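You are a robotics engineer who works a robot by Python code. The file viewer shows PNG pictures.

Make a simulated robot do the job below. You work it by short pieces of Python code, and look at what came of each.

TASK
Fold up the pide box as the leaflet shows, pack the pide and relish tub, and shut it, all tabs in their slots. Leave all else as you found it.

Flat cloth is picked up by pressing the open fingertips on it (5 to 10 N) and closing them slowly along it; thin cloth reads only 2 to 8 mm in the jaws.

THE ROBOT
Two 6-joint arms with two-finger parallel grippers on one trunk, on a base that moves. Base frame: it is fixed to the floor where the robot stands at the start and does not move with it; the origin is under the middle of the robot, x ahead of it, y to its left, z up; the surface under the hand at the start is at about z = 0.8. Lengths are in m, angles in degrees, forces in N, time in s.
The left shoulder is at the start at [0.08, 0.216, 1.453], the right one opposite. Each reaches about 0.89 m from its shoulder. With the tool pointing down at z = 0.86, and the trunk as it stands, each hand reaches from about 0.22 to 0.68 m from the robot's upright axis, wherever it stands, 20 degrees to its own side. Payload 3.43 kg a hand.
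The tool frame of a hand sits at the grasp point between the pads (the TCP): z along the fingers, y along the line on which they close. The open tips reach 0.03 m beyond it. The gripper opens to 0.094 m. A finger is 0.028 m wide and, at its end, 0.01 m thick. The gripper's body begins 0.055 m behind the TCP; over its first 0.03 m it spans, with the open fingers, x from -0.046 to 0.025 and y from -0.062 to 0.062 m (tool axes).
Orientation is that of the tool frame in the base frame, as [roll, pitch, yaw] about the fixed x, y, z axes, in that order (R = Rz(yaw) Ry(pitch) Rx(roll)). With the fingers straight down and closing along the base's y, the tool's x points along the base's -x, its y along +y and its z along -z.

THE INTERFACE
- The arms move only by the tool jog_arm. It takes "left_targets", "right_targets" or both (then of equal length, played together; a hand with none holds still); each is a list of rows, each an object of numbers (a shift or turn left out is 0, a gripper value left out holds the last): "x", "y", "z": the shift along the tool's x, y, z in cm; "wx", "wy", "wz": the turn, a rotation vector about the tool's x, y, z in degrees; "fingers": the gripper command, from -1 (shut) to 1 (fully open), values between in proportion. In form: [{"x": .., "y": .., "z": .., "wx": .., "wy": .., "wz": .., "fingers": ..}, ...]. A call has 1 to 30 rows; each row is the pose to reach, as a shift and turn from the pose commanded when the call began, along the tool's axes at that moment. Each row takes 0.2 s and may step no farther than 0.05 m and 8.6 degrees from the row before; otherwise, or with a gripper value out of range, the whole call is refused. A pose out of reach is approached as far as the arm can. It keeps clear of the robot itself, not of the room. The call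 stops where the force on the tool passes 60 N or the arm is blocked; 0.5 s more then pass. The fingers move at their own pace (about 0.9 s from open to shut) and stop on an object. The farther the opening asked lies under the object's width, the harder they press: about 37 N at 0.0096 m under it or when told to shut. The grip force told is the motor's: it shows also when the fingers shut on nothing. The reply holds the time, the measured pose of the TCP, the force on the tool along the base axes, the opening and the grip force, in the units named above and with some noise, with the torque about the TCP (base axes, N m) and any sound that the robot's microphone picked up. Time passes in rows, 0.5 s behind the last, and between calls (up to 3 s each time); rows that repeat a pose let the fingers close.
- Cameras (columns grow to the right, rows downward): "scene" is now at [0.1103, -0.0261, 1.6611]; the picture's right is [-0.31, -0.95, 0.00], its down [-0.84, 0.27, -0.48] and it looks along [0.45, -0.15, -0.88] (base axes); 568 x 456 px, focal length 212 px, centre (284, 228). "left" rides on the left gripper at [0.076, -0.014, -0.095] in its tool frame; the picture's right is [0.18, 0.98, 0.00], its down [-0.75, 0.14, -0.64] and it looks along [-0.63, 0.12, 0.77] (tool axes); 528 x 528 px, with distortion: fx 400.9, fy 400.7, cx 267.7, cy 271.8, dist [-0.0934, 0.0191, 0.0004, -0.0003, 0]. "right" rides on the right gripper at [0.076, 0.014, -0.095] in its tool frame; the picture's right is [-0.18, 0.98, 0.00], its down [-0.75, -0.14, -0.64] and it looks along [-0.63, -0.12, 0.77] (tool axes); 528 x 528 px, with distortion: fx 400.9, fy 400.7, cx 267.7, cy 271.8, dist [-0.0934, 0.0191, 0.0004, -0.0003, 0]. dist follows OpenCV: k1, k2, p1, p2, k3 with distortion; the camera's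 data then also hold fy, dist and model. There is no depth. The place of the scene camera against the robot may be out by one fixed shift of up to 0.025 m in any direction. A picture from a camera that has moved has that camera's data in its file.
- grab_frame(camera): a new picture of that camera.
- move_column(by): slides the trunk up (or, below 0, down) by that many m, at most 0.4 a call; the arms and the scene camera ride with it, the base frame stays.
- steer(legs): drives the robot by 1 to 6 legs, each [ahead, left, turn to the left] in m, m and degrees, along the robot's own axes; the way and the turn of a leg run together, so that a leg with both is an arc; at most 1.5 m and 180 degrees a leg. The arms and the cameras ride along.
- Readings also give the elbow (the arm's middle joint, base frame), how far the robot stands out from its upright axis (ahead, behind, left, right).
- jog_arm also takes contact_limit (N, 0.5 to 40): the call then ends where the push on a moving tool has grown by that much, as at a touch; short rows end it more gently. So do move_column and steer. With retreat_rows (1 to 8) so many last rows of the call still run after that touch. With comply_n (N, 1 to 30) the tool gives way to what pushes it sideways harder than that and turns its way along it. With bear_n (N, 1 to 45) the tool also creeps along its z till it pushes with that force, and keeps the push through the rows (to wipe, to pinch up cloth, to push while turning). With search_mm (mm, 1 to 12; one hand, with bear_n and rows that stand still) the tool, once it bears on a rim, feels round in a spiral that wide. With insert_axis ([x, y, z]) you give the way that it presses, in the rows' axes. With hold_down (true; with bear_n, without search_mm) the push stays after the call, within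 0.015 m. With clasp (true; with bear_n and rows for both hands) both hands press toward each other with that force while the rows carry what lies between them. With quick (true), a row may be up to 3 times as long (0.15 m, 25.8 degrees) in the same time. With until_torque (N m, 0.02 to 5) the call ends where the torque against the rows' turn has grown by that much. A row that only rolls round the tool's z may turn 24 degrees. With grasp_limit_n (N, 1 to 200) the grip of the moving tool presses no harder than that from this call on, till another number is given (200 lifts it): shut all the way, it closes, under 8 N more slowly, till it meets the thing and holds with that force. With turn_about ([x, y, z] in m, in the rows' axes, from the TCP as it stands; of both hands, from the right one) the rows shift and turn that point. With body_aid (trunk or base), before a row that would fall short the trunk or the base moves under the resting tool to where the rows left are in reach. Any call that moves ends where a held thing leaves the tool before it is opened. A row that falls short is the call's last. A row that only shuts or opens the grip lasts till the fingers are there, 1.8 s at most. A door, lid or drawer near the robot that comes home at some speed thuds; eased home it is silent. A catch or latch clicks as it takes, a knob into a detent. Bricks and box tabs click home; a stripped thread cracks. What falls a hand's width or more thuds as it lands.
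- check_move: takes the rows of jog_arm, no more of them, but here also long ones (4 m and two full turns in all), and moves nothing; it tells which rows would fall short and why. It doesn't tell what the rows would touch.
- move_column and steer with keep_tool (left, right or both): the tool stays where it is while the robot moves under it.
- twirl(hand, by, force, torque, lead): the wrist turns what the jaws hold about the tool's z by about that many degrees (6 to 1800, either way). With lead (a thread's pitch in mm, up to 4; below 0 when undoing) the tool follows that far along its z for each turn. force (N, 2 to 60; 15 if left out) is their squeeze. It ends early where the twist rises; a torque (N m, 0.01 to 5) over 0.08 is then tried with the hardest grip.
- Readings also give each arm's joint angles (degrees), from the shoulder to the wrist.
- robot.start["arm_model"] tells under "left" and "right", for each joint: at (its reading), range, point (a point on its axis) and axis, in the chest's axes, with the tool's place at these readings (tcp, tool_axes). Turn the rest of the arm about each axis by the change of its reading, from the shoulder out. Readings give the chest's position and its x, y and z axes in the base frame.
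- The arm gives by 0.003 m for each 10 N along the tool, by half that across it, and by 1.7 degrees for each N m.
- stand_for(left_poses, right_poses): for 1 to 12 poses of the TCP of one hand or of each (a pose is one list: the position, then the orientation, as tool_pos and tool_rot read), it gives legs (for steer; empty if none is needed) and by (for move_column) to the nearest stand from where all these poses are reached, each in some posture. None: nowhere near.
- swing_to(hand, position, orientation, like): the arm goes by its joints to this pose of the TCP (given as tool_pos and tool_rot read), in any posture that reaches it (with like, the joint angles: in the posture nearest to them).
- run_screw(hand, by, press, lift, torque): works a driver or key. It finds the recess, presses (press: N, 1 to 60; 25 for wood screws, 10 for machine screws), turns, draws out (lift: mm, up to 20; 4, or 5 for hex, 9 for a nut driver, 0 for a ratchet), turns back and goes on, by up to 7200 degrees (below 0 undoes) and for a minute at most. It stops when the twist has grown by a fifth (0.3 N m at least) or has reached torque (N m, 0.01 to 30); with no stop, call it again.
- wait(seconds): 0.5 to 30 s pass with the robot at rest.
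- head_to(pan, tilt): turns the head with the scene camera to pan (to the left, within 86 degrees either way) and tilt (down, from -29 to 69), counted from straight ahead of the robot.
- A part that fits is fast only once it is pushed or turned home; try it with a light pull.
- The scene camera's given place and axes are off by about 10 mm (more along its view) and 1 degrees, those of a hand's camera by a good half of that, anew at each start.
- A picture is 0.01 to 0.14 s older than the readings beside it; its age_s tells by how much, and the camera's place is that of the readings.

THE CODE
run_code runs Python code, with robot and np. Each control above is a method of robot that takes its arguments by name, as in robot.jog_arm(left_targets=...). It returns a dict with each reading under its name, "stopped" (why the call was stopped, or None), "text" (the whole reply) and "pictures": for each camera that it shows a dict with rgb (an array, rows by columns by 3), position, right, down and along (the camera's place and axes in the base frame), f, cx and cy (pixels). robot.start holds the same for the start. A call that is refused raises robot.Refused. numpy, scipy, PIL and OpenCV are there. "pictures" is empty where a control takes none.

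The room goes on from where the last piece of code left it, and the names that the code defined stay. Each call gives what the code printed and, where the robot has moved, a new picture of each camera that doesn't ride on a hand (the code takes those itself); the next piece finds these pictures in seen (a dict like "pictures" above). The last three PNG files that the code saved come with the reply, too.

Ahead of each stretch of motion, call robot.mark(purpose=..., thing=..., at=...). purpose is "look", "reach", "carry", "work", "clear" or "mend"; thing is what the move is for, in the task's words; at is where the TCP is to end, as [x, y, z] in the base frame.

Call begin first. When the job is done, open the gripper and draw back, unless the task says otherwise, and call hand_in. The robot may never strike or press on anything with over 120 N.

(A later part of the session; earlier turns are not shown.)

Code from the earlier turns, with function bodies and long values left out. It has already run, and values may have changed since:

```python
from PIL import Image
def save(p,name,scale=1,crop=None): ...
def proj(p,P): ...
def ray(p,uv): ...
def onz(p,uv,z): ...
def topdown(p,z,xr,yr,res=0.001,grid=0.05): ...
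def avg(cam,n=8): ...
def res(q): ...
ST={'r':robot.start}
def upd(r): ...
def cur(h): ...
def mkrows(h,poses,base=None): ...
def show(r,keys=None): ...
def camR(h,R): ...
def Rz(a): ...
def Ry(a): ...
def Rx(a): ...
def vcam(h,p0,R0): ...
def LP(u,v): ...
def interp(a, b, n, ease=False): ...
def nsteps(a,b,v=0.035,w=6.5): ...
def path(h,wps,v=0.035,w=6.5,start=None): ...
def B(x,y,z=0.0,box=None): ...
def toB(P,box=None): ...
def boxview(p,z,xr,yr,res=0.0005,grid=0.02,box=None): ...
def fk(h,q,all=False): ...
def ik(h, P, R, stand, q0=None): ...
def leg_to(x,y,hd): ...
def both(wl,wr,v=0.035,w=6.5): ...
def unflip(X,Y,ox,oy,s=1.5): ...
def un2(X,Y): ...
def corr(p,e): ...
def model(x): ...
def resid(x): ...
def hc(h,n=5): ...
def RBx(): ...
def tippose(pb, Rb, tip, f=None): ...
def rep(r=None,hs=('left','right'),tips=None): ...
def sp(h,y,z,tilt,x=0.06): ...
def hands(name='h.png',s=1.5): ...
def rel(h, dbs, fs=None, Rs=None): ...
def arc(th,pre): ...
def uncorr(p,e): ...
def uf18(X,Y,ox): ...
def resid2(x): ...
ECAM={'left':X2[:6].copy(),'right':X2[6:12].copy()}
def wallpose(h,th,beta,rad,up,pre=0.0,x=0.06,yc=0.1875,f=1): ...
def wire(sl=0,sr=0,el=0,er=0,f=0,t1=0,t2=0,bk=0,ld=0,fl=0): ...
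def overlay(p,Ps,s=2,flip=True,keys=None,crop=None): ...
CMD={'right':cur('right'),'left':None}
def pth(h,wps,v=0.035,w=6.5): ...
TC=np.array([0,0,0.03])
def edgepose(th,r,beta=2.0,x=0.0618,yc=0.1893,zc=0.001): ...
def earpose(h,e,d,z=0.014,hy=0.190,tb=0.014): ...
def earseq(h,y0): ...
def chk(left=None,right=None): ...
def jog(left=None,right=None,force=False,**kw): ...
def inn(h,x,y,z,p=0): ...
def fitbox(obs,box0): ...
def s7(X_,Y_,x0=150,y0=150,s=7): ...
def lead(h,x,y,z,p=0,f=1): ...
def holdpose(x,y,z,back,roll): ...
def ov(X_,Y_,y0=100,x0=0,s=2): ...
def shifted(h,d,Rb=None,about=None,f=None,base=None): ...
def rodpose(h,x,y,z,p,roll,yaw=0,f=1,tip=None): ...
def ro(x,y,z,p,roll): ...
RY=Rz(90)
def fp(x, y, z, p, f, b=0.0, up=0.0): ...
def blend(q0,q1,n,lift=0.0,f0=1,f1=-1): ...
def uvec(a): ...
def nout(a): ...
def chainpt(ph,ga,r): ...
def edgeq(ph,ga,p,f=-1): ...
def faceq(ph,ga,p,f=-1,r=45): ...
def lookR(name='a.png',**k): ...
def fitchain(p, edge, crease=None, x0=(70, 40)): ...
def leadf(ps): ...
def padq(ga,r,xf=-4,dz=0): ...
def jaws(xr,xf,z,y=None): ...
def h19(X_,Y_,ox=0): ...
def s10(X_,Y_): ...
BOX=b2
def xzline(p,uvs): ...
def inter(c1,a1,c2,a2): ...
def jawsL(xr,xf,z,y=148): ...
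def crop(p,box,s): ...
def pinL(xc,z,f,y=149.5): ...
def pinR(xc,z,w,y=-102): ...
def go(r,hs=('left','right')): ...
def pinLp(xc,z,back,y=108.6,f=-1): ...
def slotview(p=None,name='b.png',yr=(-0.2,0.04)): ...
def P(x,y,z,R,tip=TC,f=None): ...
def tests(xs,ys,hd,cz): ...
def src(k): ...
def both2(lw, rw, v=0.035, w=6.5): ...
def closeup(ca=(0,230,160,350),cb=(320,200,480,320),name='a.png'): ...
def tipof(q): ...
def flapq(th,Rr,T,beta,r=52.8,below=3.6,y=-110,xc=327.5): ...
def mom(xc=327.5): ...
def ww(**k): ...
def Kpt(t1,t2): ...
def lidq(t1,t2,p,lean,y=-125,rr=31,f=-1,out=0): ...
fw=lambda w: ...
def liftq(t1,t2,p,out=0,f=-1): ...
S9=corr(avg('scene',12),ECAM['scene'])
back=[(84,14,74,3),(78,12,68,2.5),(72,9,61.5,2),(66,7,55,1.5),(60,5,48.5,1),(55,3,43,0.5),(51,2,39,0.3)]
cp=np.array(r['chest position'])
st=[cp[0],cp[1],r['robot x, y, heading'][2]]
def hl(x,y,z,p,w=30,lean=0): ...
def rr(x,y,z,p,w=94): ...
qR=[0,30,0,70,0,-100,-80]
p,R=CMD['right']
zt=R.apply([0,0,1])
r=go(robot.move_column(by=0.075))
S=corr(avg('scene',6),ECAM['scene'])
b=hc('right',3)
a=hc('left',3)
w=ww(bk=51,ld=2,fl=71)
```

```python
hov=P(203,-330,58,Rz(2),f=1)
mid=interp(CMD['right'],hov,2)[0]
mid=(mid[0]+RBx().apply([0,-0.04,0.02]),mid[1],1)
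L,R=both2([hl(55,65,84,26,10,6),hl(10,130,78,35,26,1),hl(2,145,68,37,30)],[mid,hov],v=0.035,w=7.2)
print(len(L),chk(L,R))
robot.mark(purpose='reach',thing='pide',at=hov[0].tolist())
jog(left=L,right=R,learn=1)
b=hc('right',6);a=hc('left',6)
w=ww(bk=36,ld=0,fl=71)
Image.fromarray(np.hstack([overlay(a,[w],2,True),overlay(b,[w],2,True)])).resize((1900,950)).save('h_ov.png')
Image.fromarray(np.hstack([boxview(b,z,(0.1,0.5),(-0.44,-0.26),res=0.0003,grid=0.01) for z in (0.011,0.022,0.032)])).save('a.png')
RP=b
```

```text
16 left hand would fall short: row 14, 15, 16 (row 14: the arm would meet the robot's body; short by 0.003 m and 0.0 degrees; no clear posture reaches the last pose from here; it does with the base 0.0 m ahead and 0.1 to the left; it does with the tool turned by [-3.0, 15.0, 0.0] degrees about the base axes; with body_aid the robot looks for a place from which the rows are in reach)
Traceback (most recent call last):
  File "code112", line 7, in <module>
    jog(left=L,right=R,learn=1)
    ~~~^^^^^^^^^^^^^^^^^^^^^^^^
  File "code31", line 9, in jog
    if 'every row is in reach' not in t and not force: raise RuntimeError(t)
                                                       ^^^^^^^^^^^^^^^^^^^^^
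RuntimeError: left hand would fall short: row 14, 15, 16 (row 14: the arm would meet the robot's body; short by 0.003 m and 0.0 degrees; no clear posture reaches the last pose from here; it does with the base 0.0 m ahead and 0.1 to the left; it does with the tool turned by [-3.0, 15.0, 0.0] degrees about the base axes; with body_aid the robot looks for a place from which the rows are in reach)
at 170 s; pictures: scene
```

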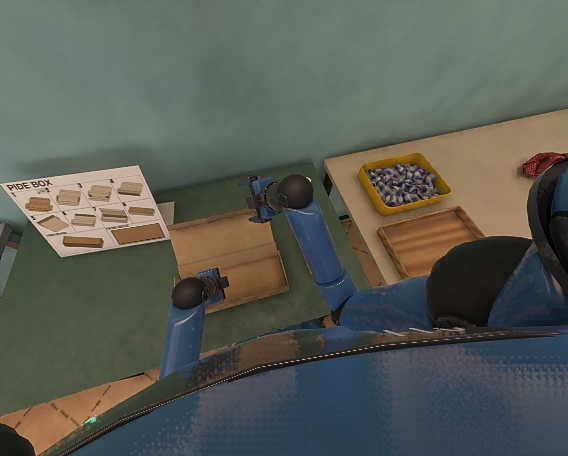

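```python
RW=Ry(-20)*Rx(-8)*Rz(-90)
L,R=both2([P(62,70,88,RW,f=-1),P(20,150,98,RW,f=-1)],[mid,hov],v=0.035,w=7.2)
L=interp(CMD['left'],P(62,70,88,RW,f=-1),3)+interp(P(62,70,88,RW,f=-1),P(20,150,98,RW,f=-1),5);L=L+[L[-1]]*(len(R)-len(L))
print(len(L),chk(L,R))
robot.mark(purpose='reach',thing='pide',at=hov[0].tolist())
jog(left=L,right=R,learn=1)
b=hc('right',6);a=hc('left',6)
w=ww(bk=36,ld=0,fl=71)
Image.fromarray(np.hstack([overlay(a,[w],2,True),overlay(b,[w],2,True)])).resize((1900,950)).save('h_ov.png')
Image.fromarray(np.hstack([boxview(b,z,(0.1,0.5),(-0.44,-0.26),res=0.0003,grid=0.01) for z in (0.011,0.022,0.032)])).save('a.png')
RP=b
```

```text
16 left hand would fall short: row 8, 9, 10, 11, 12, 13, 14, 15, 16 (row 8: the arm would meet the robot's body; short by 0.016 m and 0.0 degrees; no clear posture reaches the last pose from here; it does with the base 0.071 m ahead and 0.071 to the left; it does with the tool turned by [-3.0, 15.0, -2.0] degrees about the base axes; with body_aid the robot looks for a place from which the rows are in reach)
Traceback (most recent call last):
  File "code113", line 6, in <module>
    jog(left=L,right=R,learn=1)
    ~~~^^^^^^^^^^^^^^^^^^^^^^^^
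  File "code31", line 9, in jog
    if 'every row is in reach' not in t and not force: raise RuntimeError(t)
                                                       ^^^^^^^^^^^^^^^^^^^^^
RuntimeError: left hand would fall short: row 8, 9, 10, 11, 12, 13, 14, 15, 16 (row 8: the arm would meet the robot's body; short by 0.016 m and 0.0 degrees; no clear posture reaches the last pose from here; it does with the base 0.071 m ahead and 0.071 to the left; it does with the tool turned by [-3.0, 15.0, -2.0] degrees about the base axes; with body_aid the robot looks for a place from which the rows are in reach)
at 170 s; pictures: scene
```

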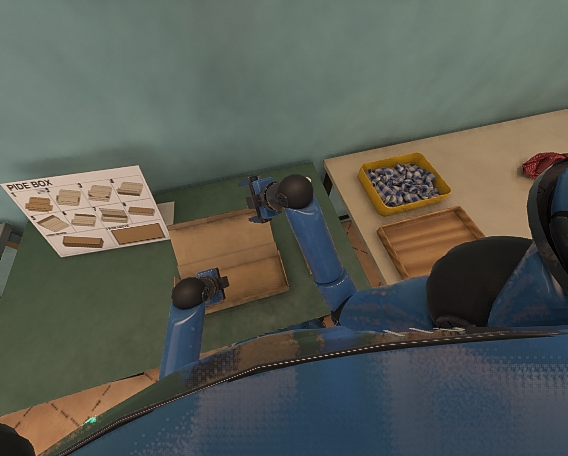

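```python
def okL(q):
    t=chk(pth('left',[q],v=0.04,w=8),None);return 'ok' if 'every row' in t else t[:95]
cz=1.3995
for x,y,z,p,le in [(40,150,110,20,0),(50,150,115,20,5),(60,155,125,20,8),(25,145,100,20,0),(-1,0,57,33,20),(-1,-25,57,33,28),(-1,-25,57,40,28),(-25,-25,95,35,28),(18,-25,78,40,28),(-30,-25,75,45,28),(-1,40,57,35,10)]:
    q=P(x,y,z,Ry(-p)*Rx(-le)*Rz(-90),f=-1)
    print((x,y,z,p,le),ik('left',q[0],q[1],st+[cz],ST['r']['left_joint angles'])[0],okL(q))
```

```text
(40, 150, 110, 20, 0) [   8.  -30.    0.  138.    4.  -89. -100.] ok
(50, 150, 115, 20, 5) [  14.  -27.    0.  137.   10.  -92. -105.] ok
(60, 155, 125, 20, 8) [  18.  -24.    0.  137.   14.  -97. -108.] ok
(25, 145, 100, 20, 0) [  7. -33.   0. 138.   3. -85. -99.] ok
(-1, 0, 57, 33, 20) [-29. -43.   0. 128.   7. -47. -73.] ok
(-1, -25, 57, 33, 28) [-24. -42.   0. 125.  22. -45. -87.] ok
(-1, -25, 57, 40, 28) [-30. -45.   0. 123.  17. -33. -84.] ok
(-25, -25, 95, 35, 28) [-33. -48.   0. 133.  12. -43. -74.] ok
(18, -25, 78, 40, 28) [-24. -43.   0. 126.  21. -40. -89.] ok
(-30, -25, 75, 45, 28) [-56. -50.   0. 125. -28. -28. -29.] ok
(-1, 40, 57, 35, 10) [-32. -45.   0. 129. -10. -48. -59.] ok
at 170 s; pictures: scene
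```

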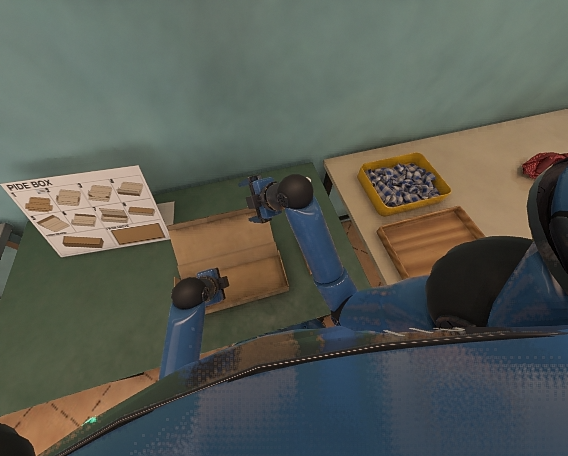

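```python
RW=Ry(-20)*Rx(-1)*Rz(-90)
R=pth('right',[mid,hov],v=0.035,w=7.2)
L=interp(CMD['left'],P(35,150,110,RW,f=-1),9,ease=True);L=L+[L[-1]]*(len(R)-len(L))
print(len(L),chk(L,R))
robot.mark(purpose='reach',thing='pide',at=hov[0].tolist())
jog(left=L,right=R,learn=1)
b=hc('right',6);a=hc('left',6)
w=ww(bk=36,ld=0,fl=71)
Image.fromarray(np.hstack([overlay(a,[w],2,True),overlay(b,[w],2,True)])).resize((1900,950)).save('h_ov.png')
Image.fromarray(np.hstack([boxview(b,z,(0.1,0.5),(-0.44,-0.26),res=0.0003,grid=0.01) for z in (0.011,0.022,0.032)])).save('a.png')
RP=b
```

```text
16 every row is in reach
t 174.8 stopped: None
left tcp [ 25.5 153.1 138.7] tip+ [ 35.8 152.4 110.5] tip- [ 35.5 152.4 110.4] rot [ 19.8  -1.3 -90.4] Fb [ 0.  -0.8 -0.4] Tb [ 0.02 -0.   -0.02] op 0.0003 gf 28.5
right tcp [ 199.2 -333.8   90.1] tip+ [ 197.4 -286.9   59.9] tip- [ 200.7 -380.9   60.3] rot [-0.2  0.3  2. ] Fb [-0.1 -0.2  0.2] Tb [ 0.01 -0.   -0.05] op 0.0941 gf 0.0
at 175 s; pictures: scene, h_ov.png, a.png
```

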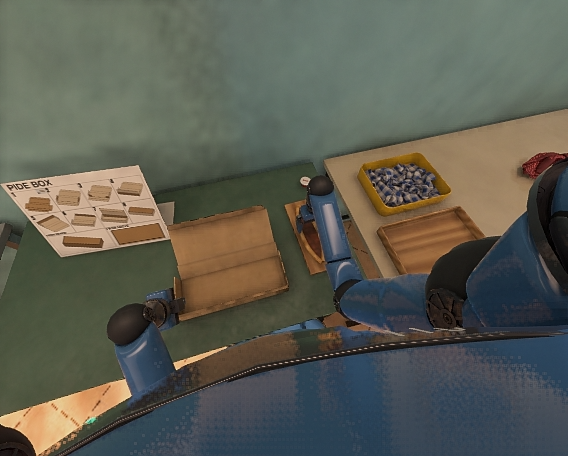

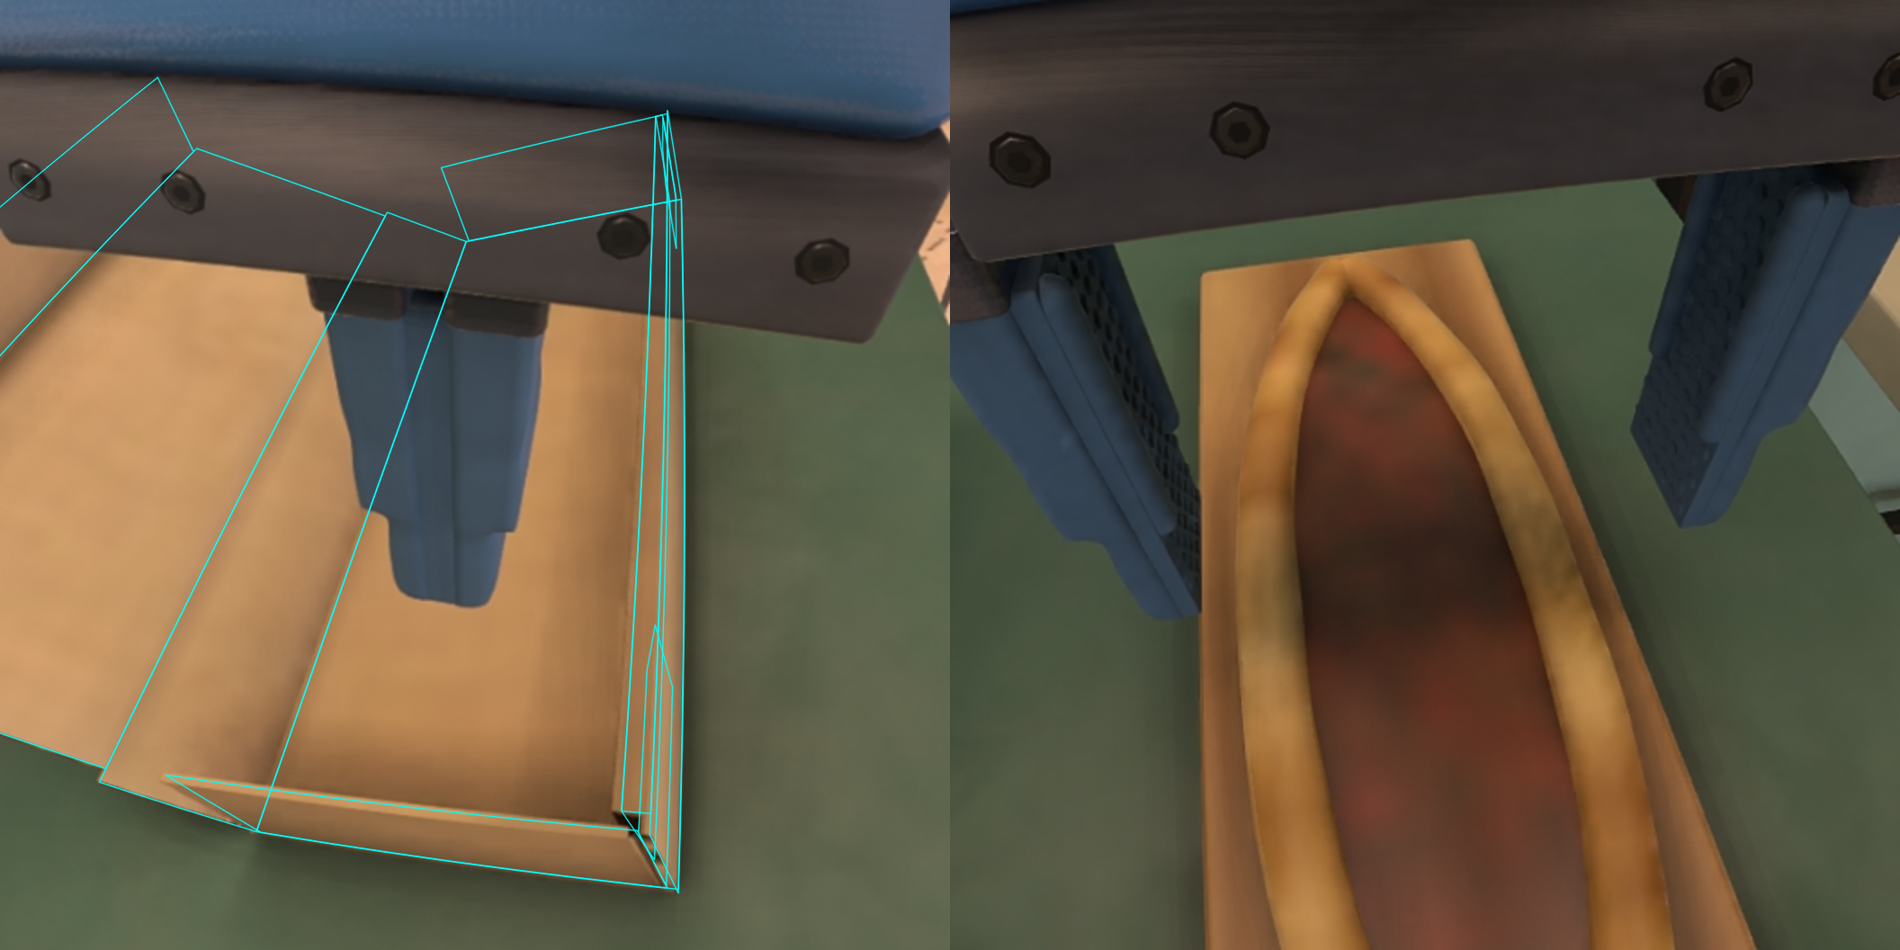

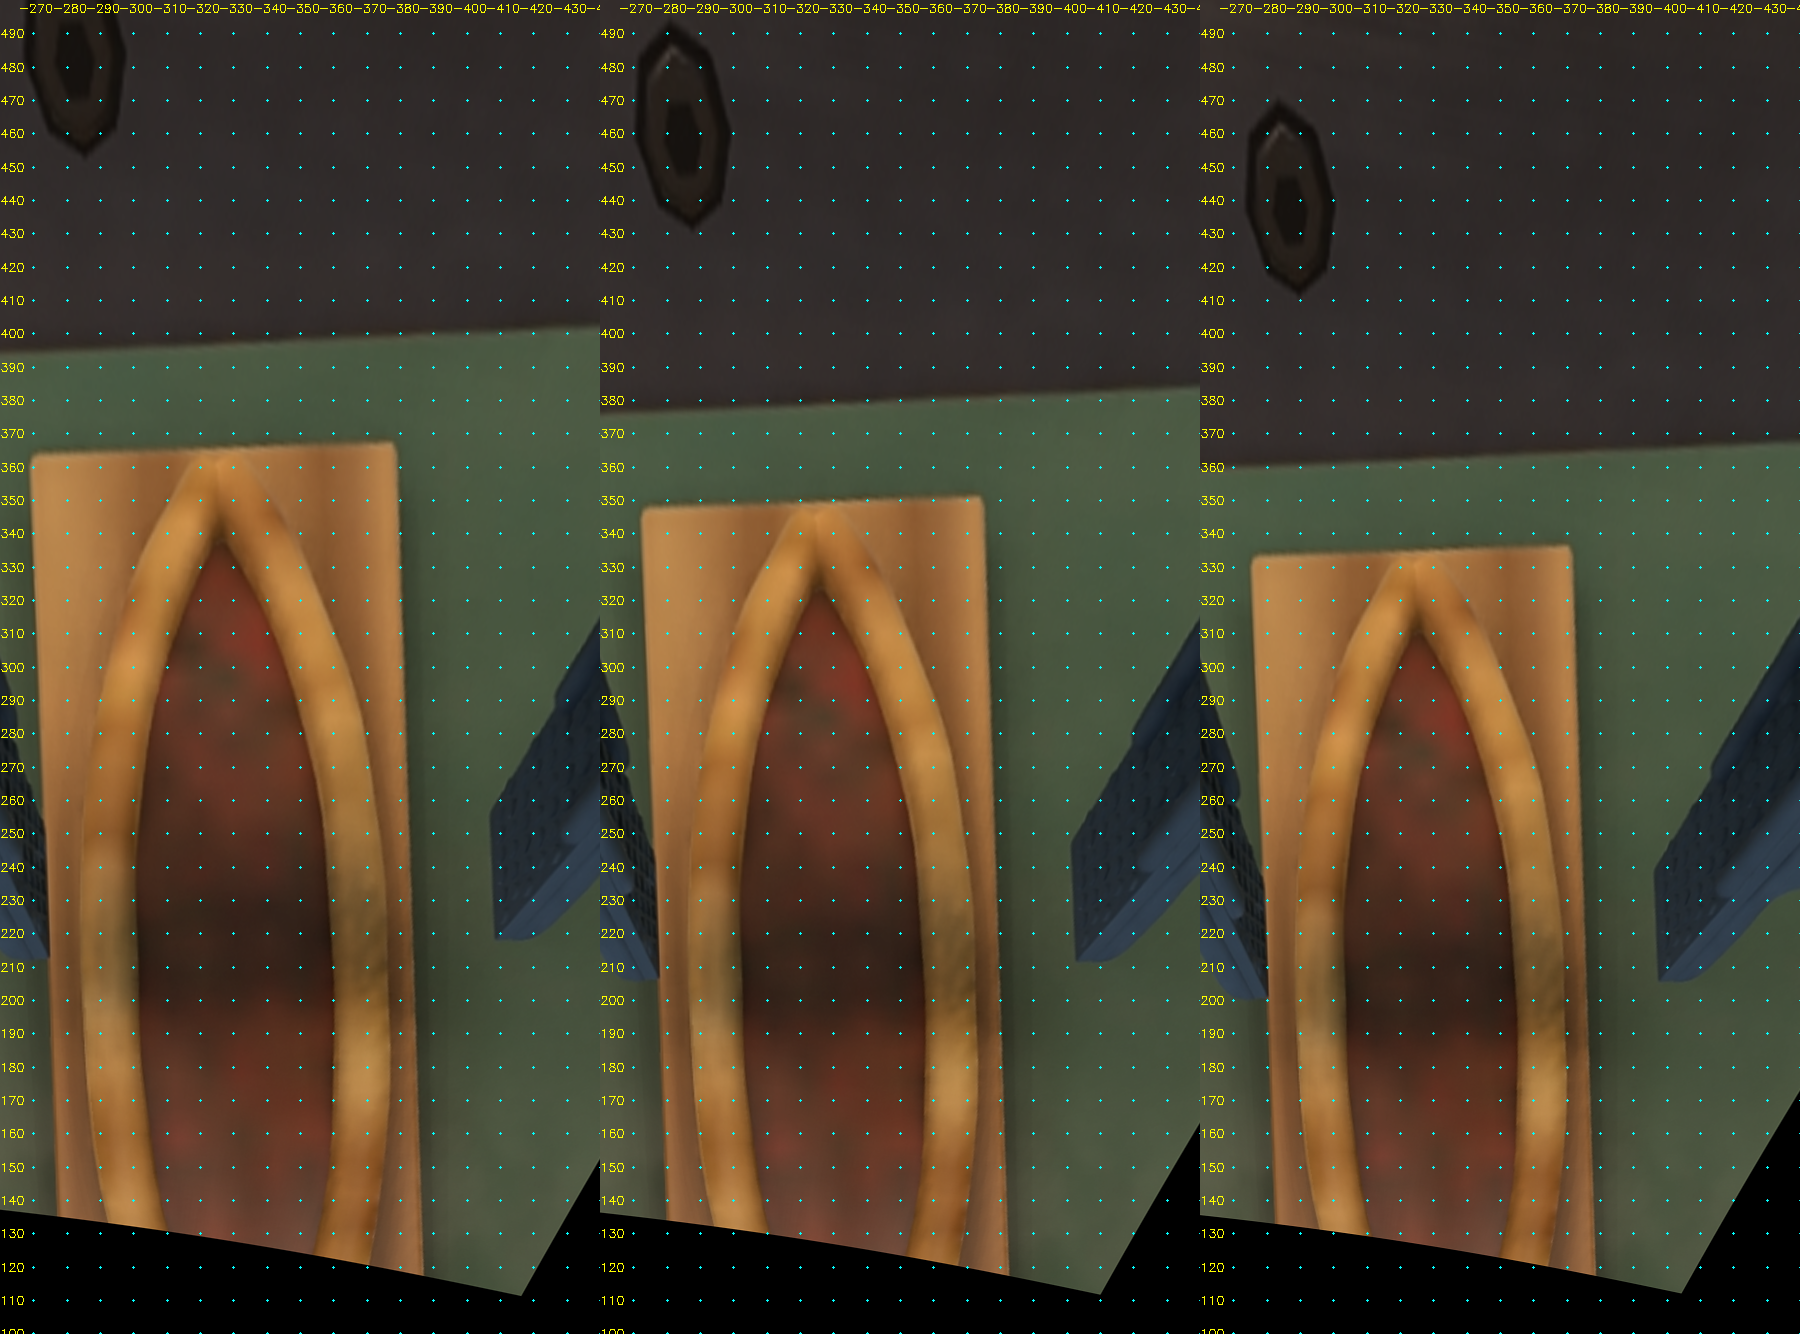

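```python
g=lambda z,f=1: P(199,-329.7,z,Rz(2.1),f=f)
robot.mark(purpose='reach',thing='pide',at=g(13.5)[0].tolist())
jog(right=[g(46),g(34),g(22),g(14)],learn=0)
b=hc('right',3);Image.fromarray(b['rgb'][::-1,::-1]).resize((950,950),Image.BICUBIC).save('a.png')
```

```text
t 175.9 stopped: None
left tcp [ 25.6 153.  138.7] tip+ [ 35.9 152.3 110.5] tip- [ 35.6 152.3 110.4] rot [ 19.8  -1.3 -90.4] Fb [-0.  -0.2 -0.5] Tb [-0.02 -0.03  0.02] op 0.0003 gf 29.0
right tcp [ 201.5 -326.7   42.7] tip+ [ 199.6 -279.9   12.6] tip- [ 202.9 -373.7   12.8] rot [-0.1  0.4  2. ] Fb [-0.1 -0.4 -0.7] Tb [-0.02  0.03 -0.01] op 0.0939 gf 0.1
at 176 s; pictures: scene, a.png
```

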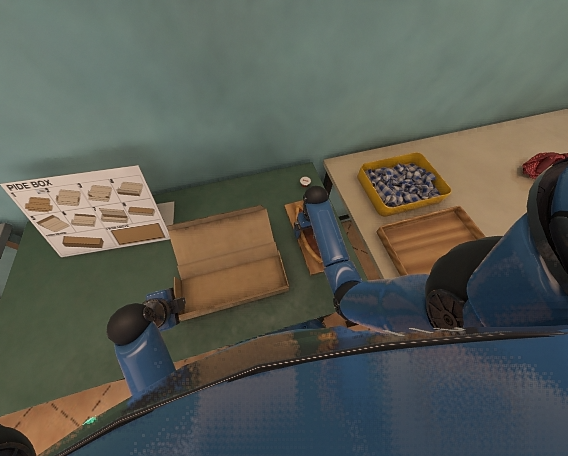

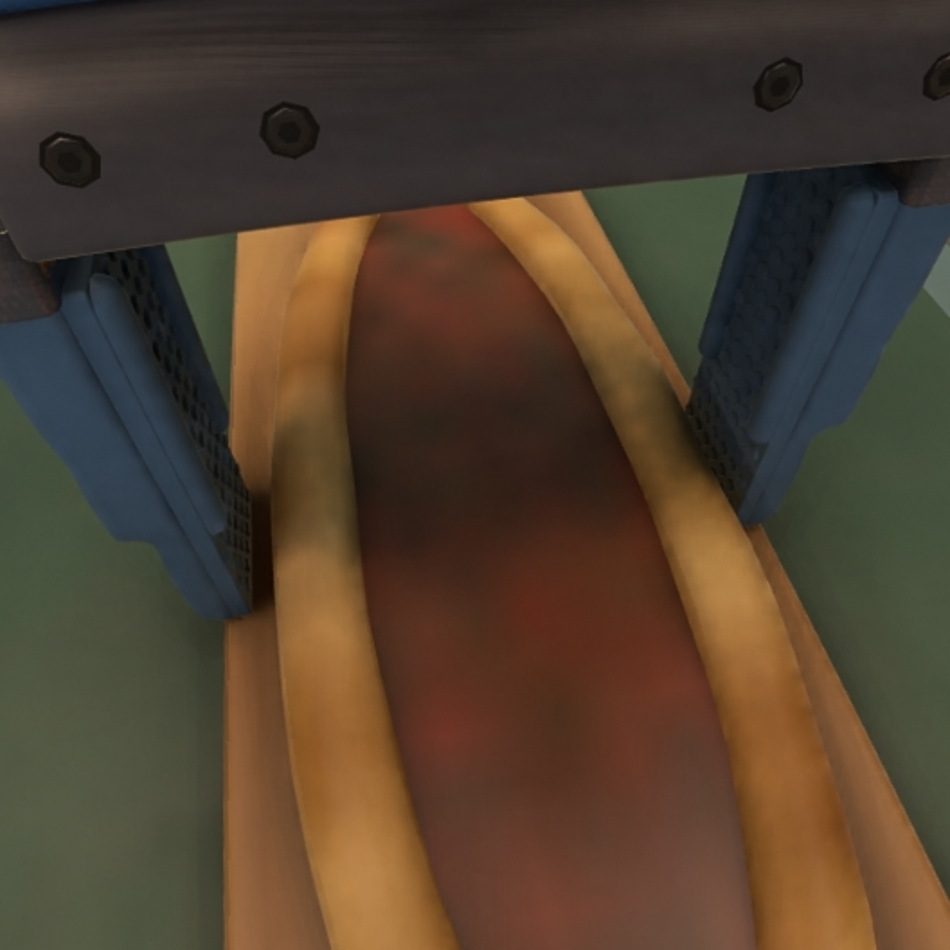

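```python
CMD['right']=cur('right')
g=lambda z,f=1: P(199.5,-329.2,z,Rz(2.1),f=f)
jog(right=[g(13,1),g(13,-1)],learn=0,grasp_limit_n=10)
b=hc('right',3);Image.fromarray(b['rgb'][::-1,::-1]).resize((950,950),Image.BICUBIC).save('a.png')
```

```text
t 177.5 stopped: None
left tcp [ 25.5 153.  138.7] tip+ [ 35.8 152.3 110.5] tip- [ 35.5 152.3 110.4] rot [ 19.8  -1.3 -90.4] Fb [-0.8 -0.2  0.5] Tb [0.   0.02 0.01] op 0.0003 gf 28.7
right tcp [ 198.4 -330.    43.9] tip+ [ 197.2 -290.    14. ] tip- [ 199.9 -369.8   13.8] rot [ 0.2 -0.3  1.9] Fb [0.4 0.7 0.8] Tb [0.   0.01 0.02] op 0.0799 gf 11.4
at 178 s; pictures: scene, a.png
```

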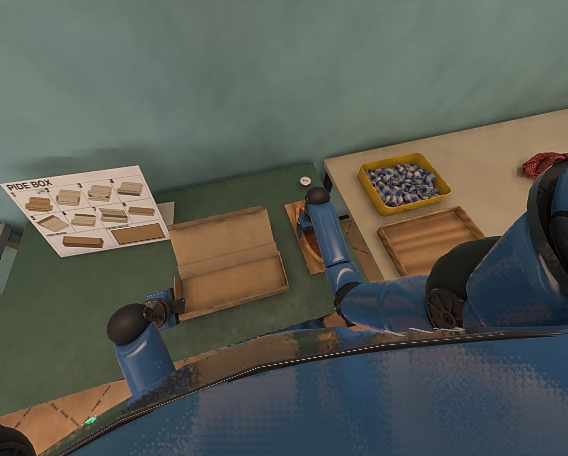

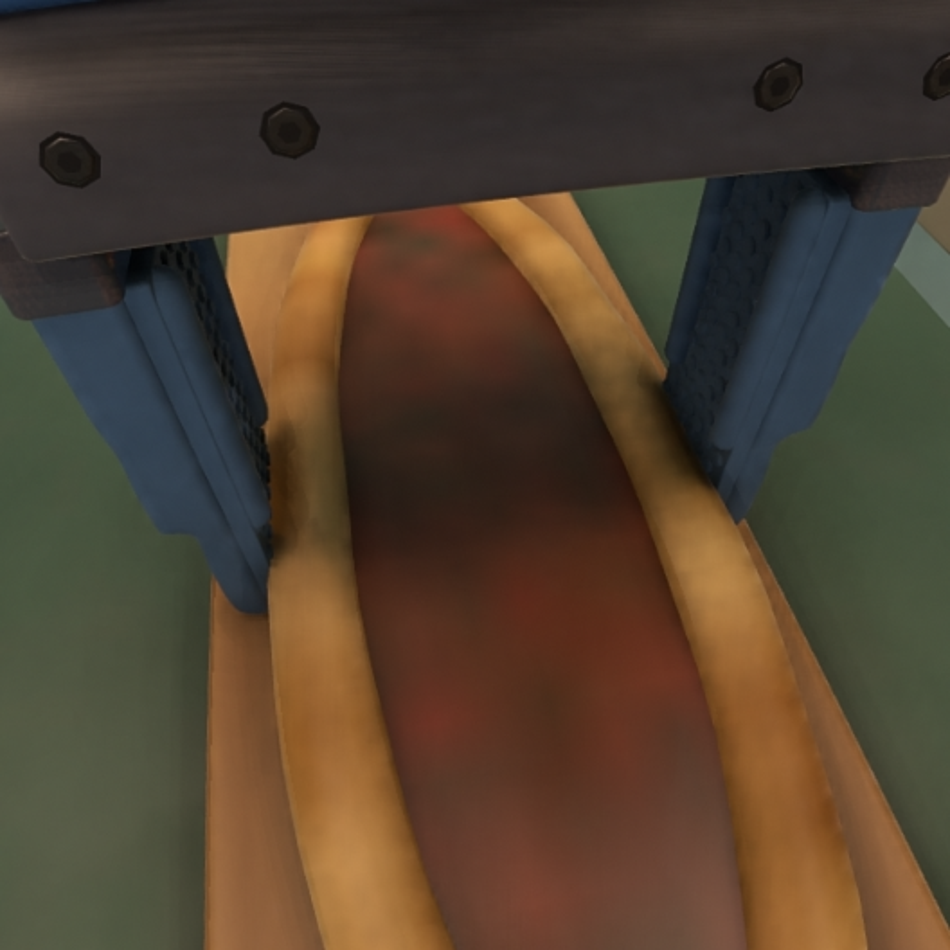

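```python
robot.mark(purpose='carry',thing='pide',at=P(80,28,6,RY)[0].tolist())
jog(right=[P(199.5,-329.2,19,Rz(2.1),f=-1),P(198,-329,33,Rz(2.5),f=-1),P(192,-328,54,Rz(4),f=-1)],learn=0)
b=hc('right',3);S=corr(avg('scene',4),ECAM['scene'])
Image.fromarray(np.hstack([np.array(Image.fromarray(b['rgb'][::-1,::-1]).resize((900,900),Image.BICUBIC)),np.array(Image.fromarray(S['rgb']).crop((250,160,380,290)).resize((900,900),Image.BICUBIC))])).save('a.png')
```

```text
t 178.6 stopped: None
left tcp [ 25.5 153.1 138.7] tip+ [ 35.8 152.4 110.5] tip- [ 35.5 152.4 110.4] rot [ 19.8  -1.3 -90.4] Fb [ 0.6 -1.  -0.8] Tb [0.01 0.03 0.01] op 0.0003 gf 28.7
right tcp [ 190.8 -327.6   84.9] tip+ [ 188.1 -287.8   55. ] tip- [ 193.9 -367.4   54.8] rot [ 0.1 -0.3  4.1] Fb [ 0.3  0.9 -2.7] Tb [ 0.03 -0.01  0.  ] op 0.0798 gf 11.0
at 179 s; pictures: scene, a.png
```

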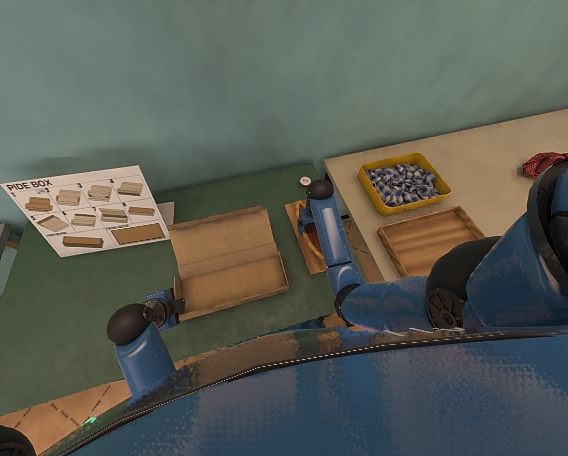

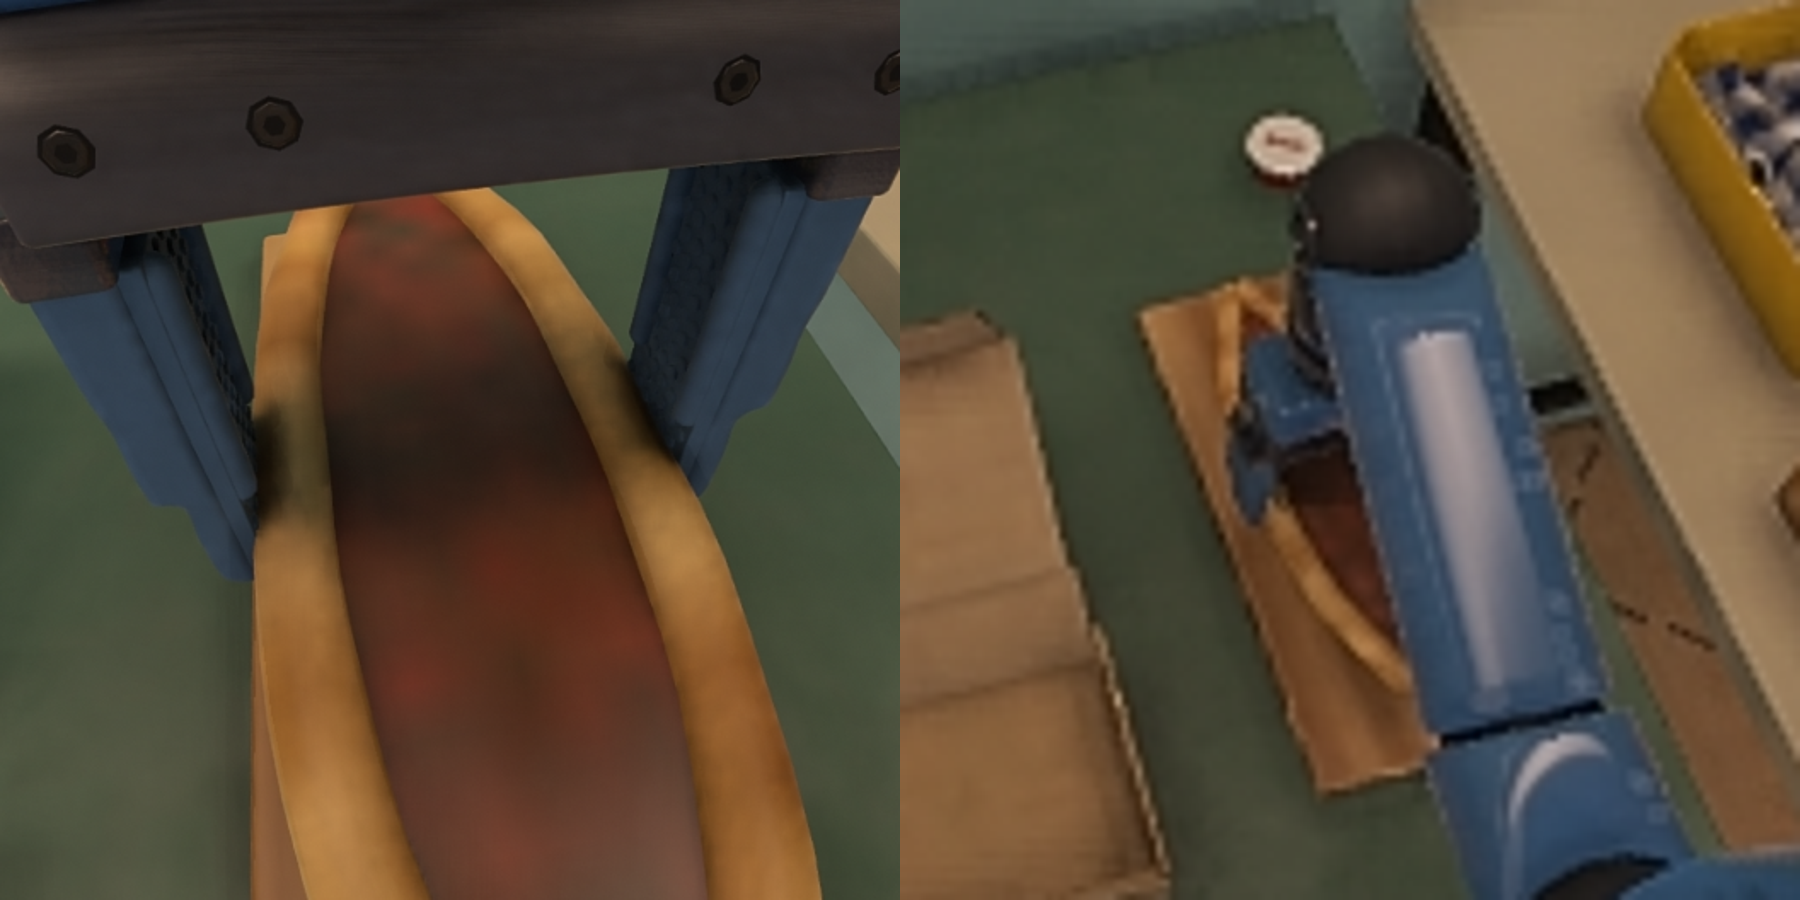

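```python
from scipy.interpolate import PchipInterpolator as PCH
def spline(keys,n,mk):
    # keys: rows of numbers; spaced by the larger of shift and turn; mk makes a pose of one row
    K=np.array(keys,float);Q=[mk(*k) for k in K]
    d=[max(np.linalg.norm(Q[i+1][0]-Q[i][0])/0.035,np.degrees((Q[i+1][1]*Q[i][1].inv()).magnitude())/7,0.3) for i in range(len(Q)-1)]
    s=np.r_[0,np.cumsum(d)];f=PCH(s,K)
    if n is None: n=int(np.ceil(s[-1]))
    return [mk(*f(t)) for t in np.linspace(0,s[-1],n+1)[1:]]
mkp=lambda x,y,z,yaw: P(x,y,z,Rz(yaw),f=-1)
ps=spline([(192,-328,54,4),(160,-318,74,12),(120,-296,80,26),(95,-255,80,43),(82,-165,79,66),(80,-60,78,84),(80,5,75,89.5),(80,26,68,90)],19,mkp)
for q in ps:
    c=toB(q[0]+q[1].apply(TC))*1000;e=toB(q[0]+q[1].apply([-0.14,0,0.034]))*1000
    print(c.round(),e.round(),'lid z there',round((e[0]-142)*np.tan(np.radians(38))) if abs(e[1])<205 else '-')
print(chk(None,ps))
```

```text
[ 170. -322.   70.] [ 308. -299.   66.] lid z there -
[ 151. -314.   76.] [ 287. -279.   72.] lid z there -
[ 135. -307.   79.] [ 267. -259.   75.] lid z there -
[ 122. -298.   80.] [ 248. -238.   76.] lid z there -
[ 112. -287.   80.] [ 232. -216.   76.] lid z there -
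[ 103. -275.   80.] [ 217. -193.   76.] lid z there 59
[  97. -261.   80.] [ 202. -169.   76.] lid z there 47
[  92. -245.   80.] [ 189. -143.   76.] lid z there 37
[  88. -226.   80.] [ 175. -116.   76.] lid z there 26
[  85. -204.   79.] [161. -87.  75.] lid z there 15
[  83. -182.   79.] [148. -58.  75.] lid z there 5
[  82. -159.   79.] [136. -29.  75.] lid z there -5
[  81. -133.   79.] [123.   0.  75.] lid z there -15
[  80. -106.   79.] [111.  30.  75.] lid z there -24
[ 80. -79.  78.] [100.  60.  74.] lid z there -32
[ 80. -52.  78.] [93. 87. 74.] lid z there -39
[ 80. -25.  77.] [ 86. 114.  73.] lid z there -44
[80.  1. 75.] [ 82. 141.  71.] lid z there -47
[80. 26. 68.] [ 80. 166.  64.] lid z there -48
every row is in reach
at 179 s; pictures: scene
```

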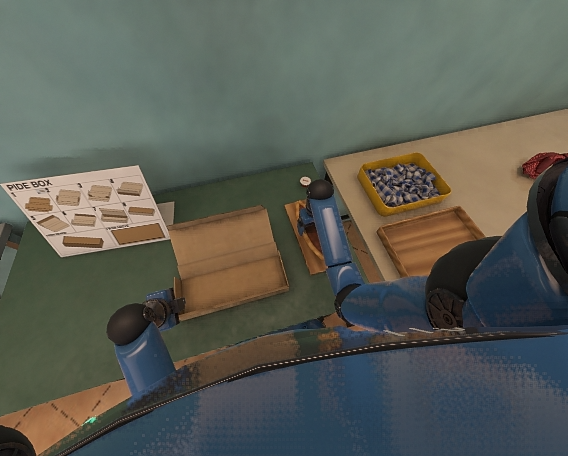

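```python
jog(right=ps,learn=0)
b=hc('right',3);a=hc('left',4);S=corr(avg('scene',4),ECAM['scene'])
w=ww(bk=36,ld=0,fl=71)
Image.fromarray(np.hstack([overlay(a,[w],2,True),overlay(b,[w],2,True)])).resize((1900,950)).save('h_ov.png')
Image.fromarray(boxview(a,0.083,(0.0,0.16),(0.0,0.22),res=0.00025,grid=0.01)).save('a.png')
```

```text
t 183.0 stopped: None
left tcp [ 25.3 152.8 138.5] tip+ [ 35.6 152.1 110.3] tip- [ 35.4 152.1 110.2] rot [ 19.8  -1.2 -90.5] Fb [ 0.5 -0.   0.4] Tb [-0.03 -0.04  0.05] op 0.0003 gf 28.7
right tcp [ 77.7  24.8 100.1] tip+ [38.  24.9 69.9] tip- [117.8  24.6  70.3] rot [-0.3  0.2 89.8] Fb [-0.5 -0.3 -2.1] Tb [ 0.01  0.02 -0.01] op 0.0798 gf 11.3
at 183 s; pictures: scene, h_ov.png, a.png
```

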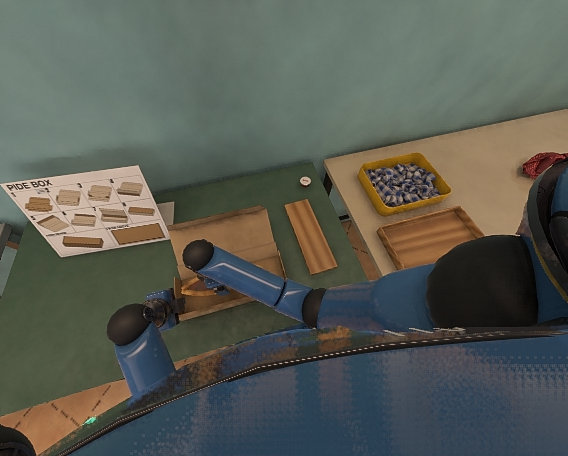

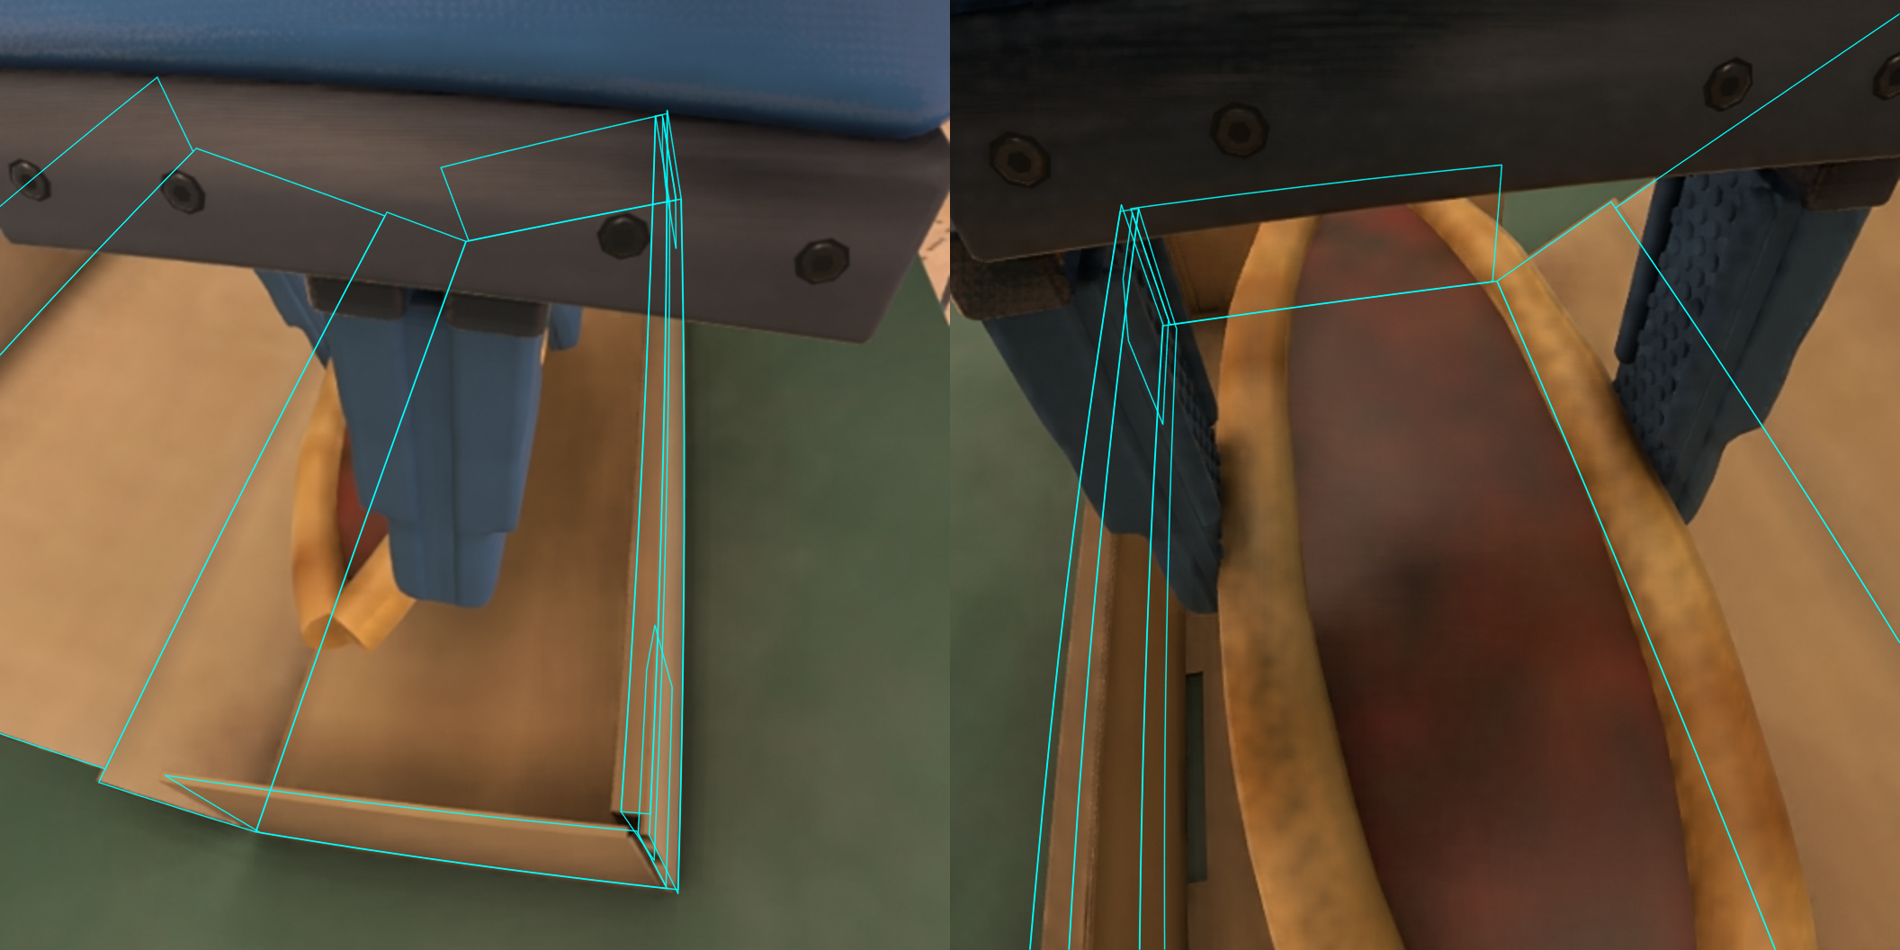

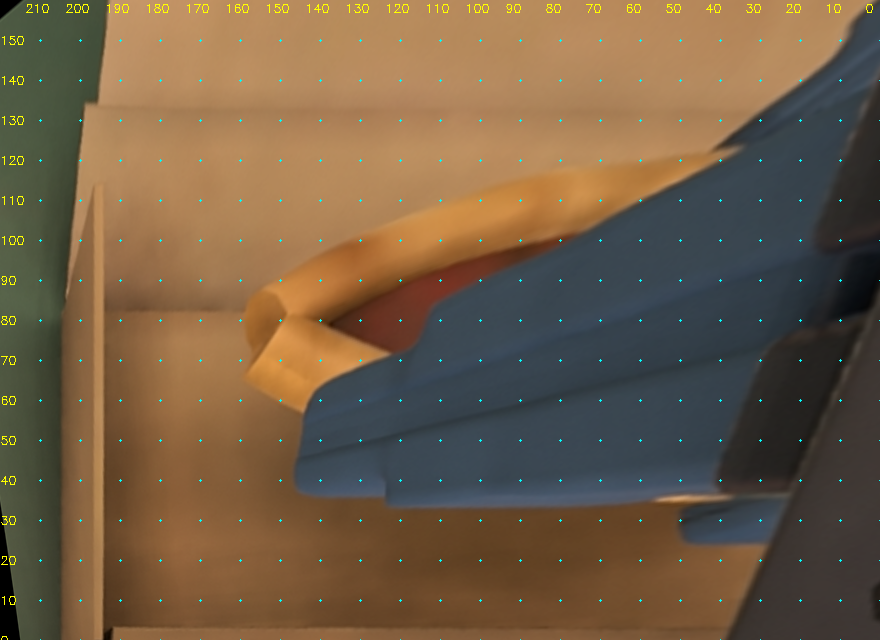

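```python
jog(right=[P(80.5,29,54,RY,f=-1),P(81,31,34,RY,f=-1),P(81,32,17,RY,f=-1),P(81,32,8.5,RY,f=-1),P(81,32,5,RY,f=-1)],learn=0)
b=hc('right',3);a=hc('left',4)
Image.fromarray(np.hstack([overlay(a,[w],2,True),overlay(b,[w],2,True)])).resize((1900,950)).save('h_ov.png')
```

```text
t 184.3 stopped: None
left tcp [ 25.4 153.1 138.5] tip+ [ 35.7 152.4 110.3] tip- [ 35.4 152.4 110.2] rot [ 19.8  -1.3 -90.5] Fb [-0.3 -0.   0.2] Tb [ 0.01  0.04 -0.02] op 0.0003 gf 29.2
right tcp [79.6 30.7 33.7] tip+ [39.8 30.8  3.5] tip- [119.6  30.5   3.9] rot [-0.3  0.1 89.8] Fb [ 0.4 -0.5 -1.6] Tb [0.01 0.02 0.  ] op 0.0798 gf 10.7
at 184 s; pictures: scene, h_ov.png
```

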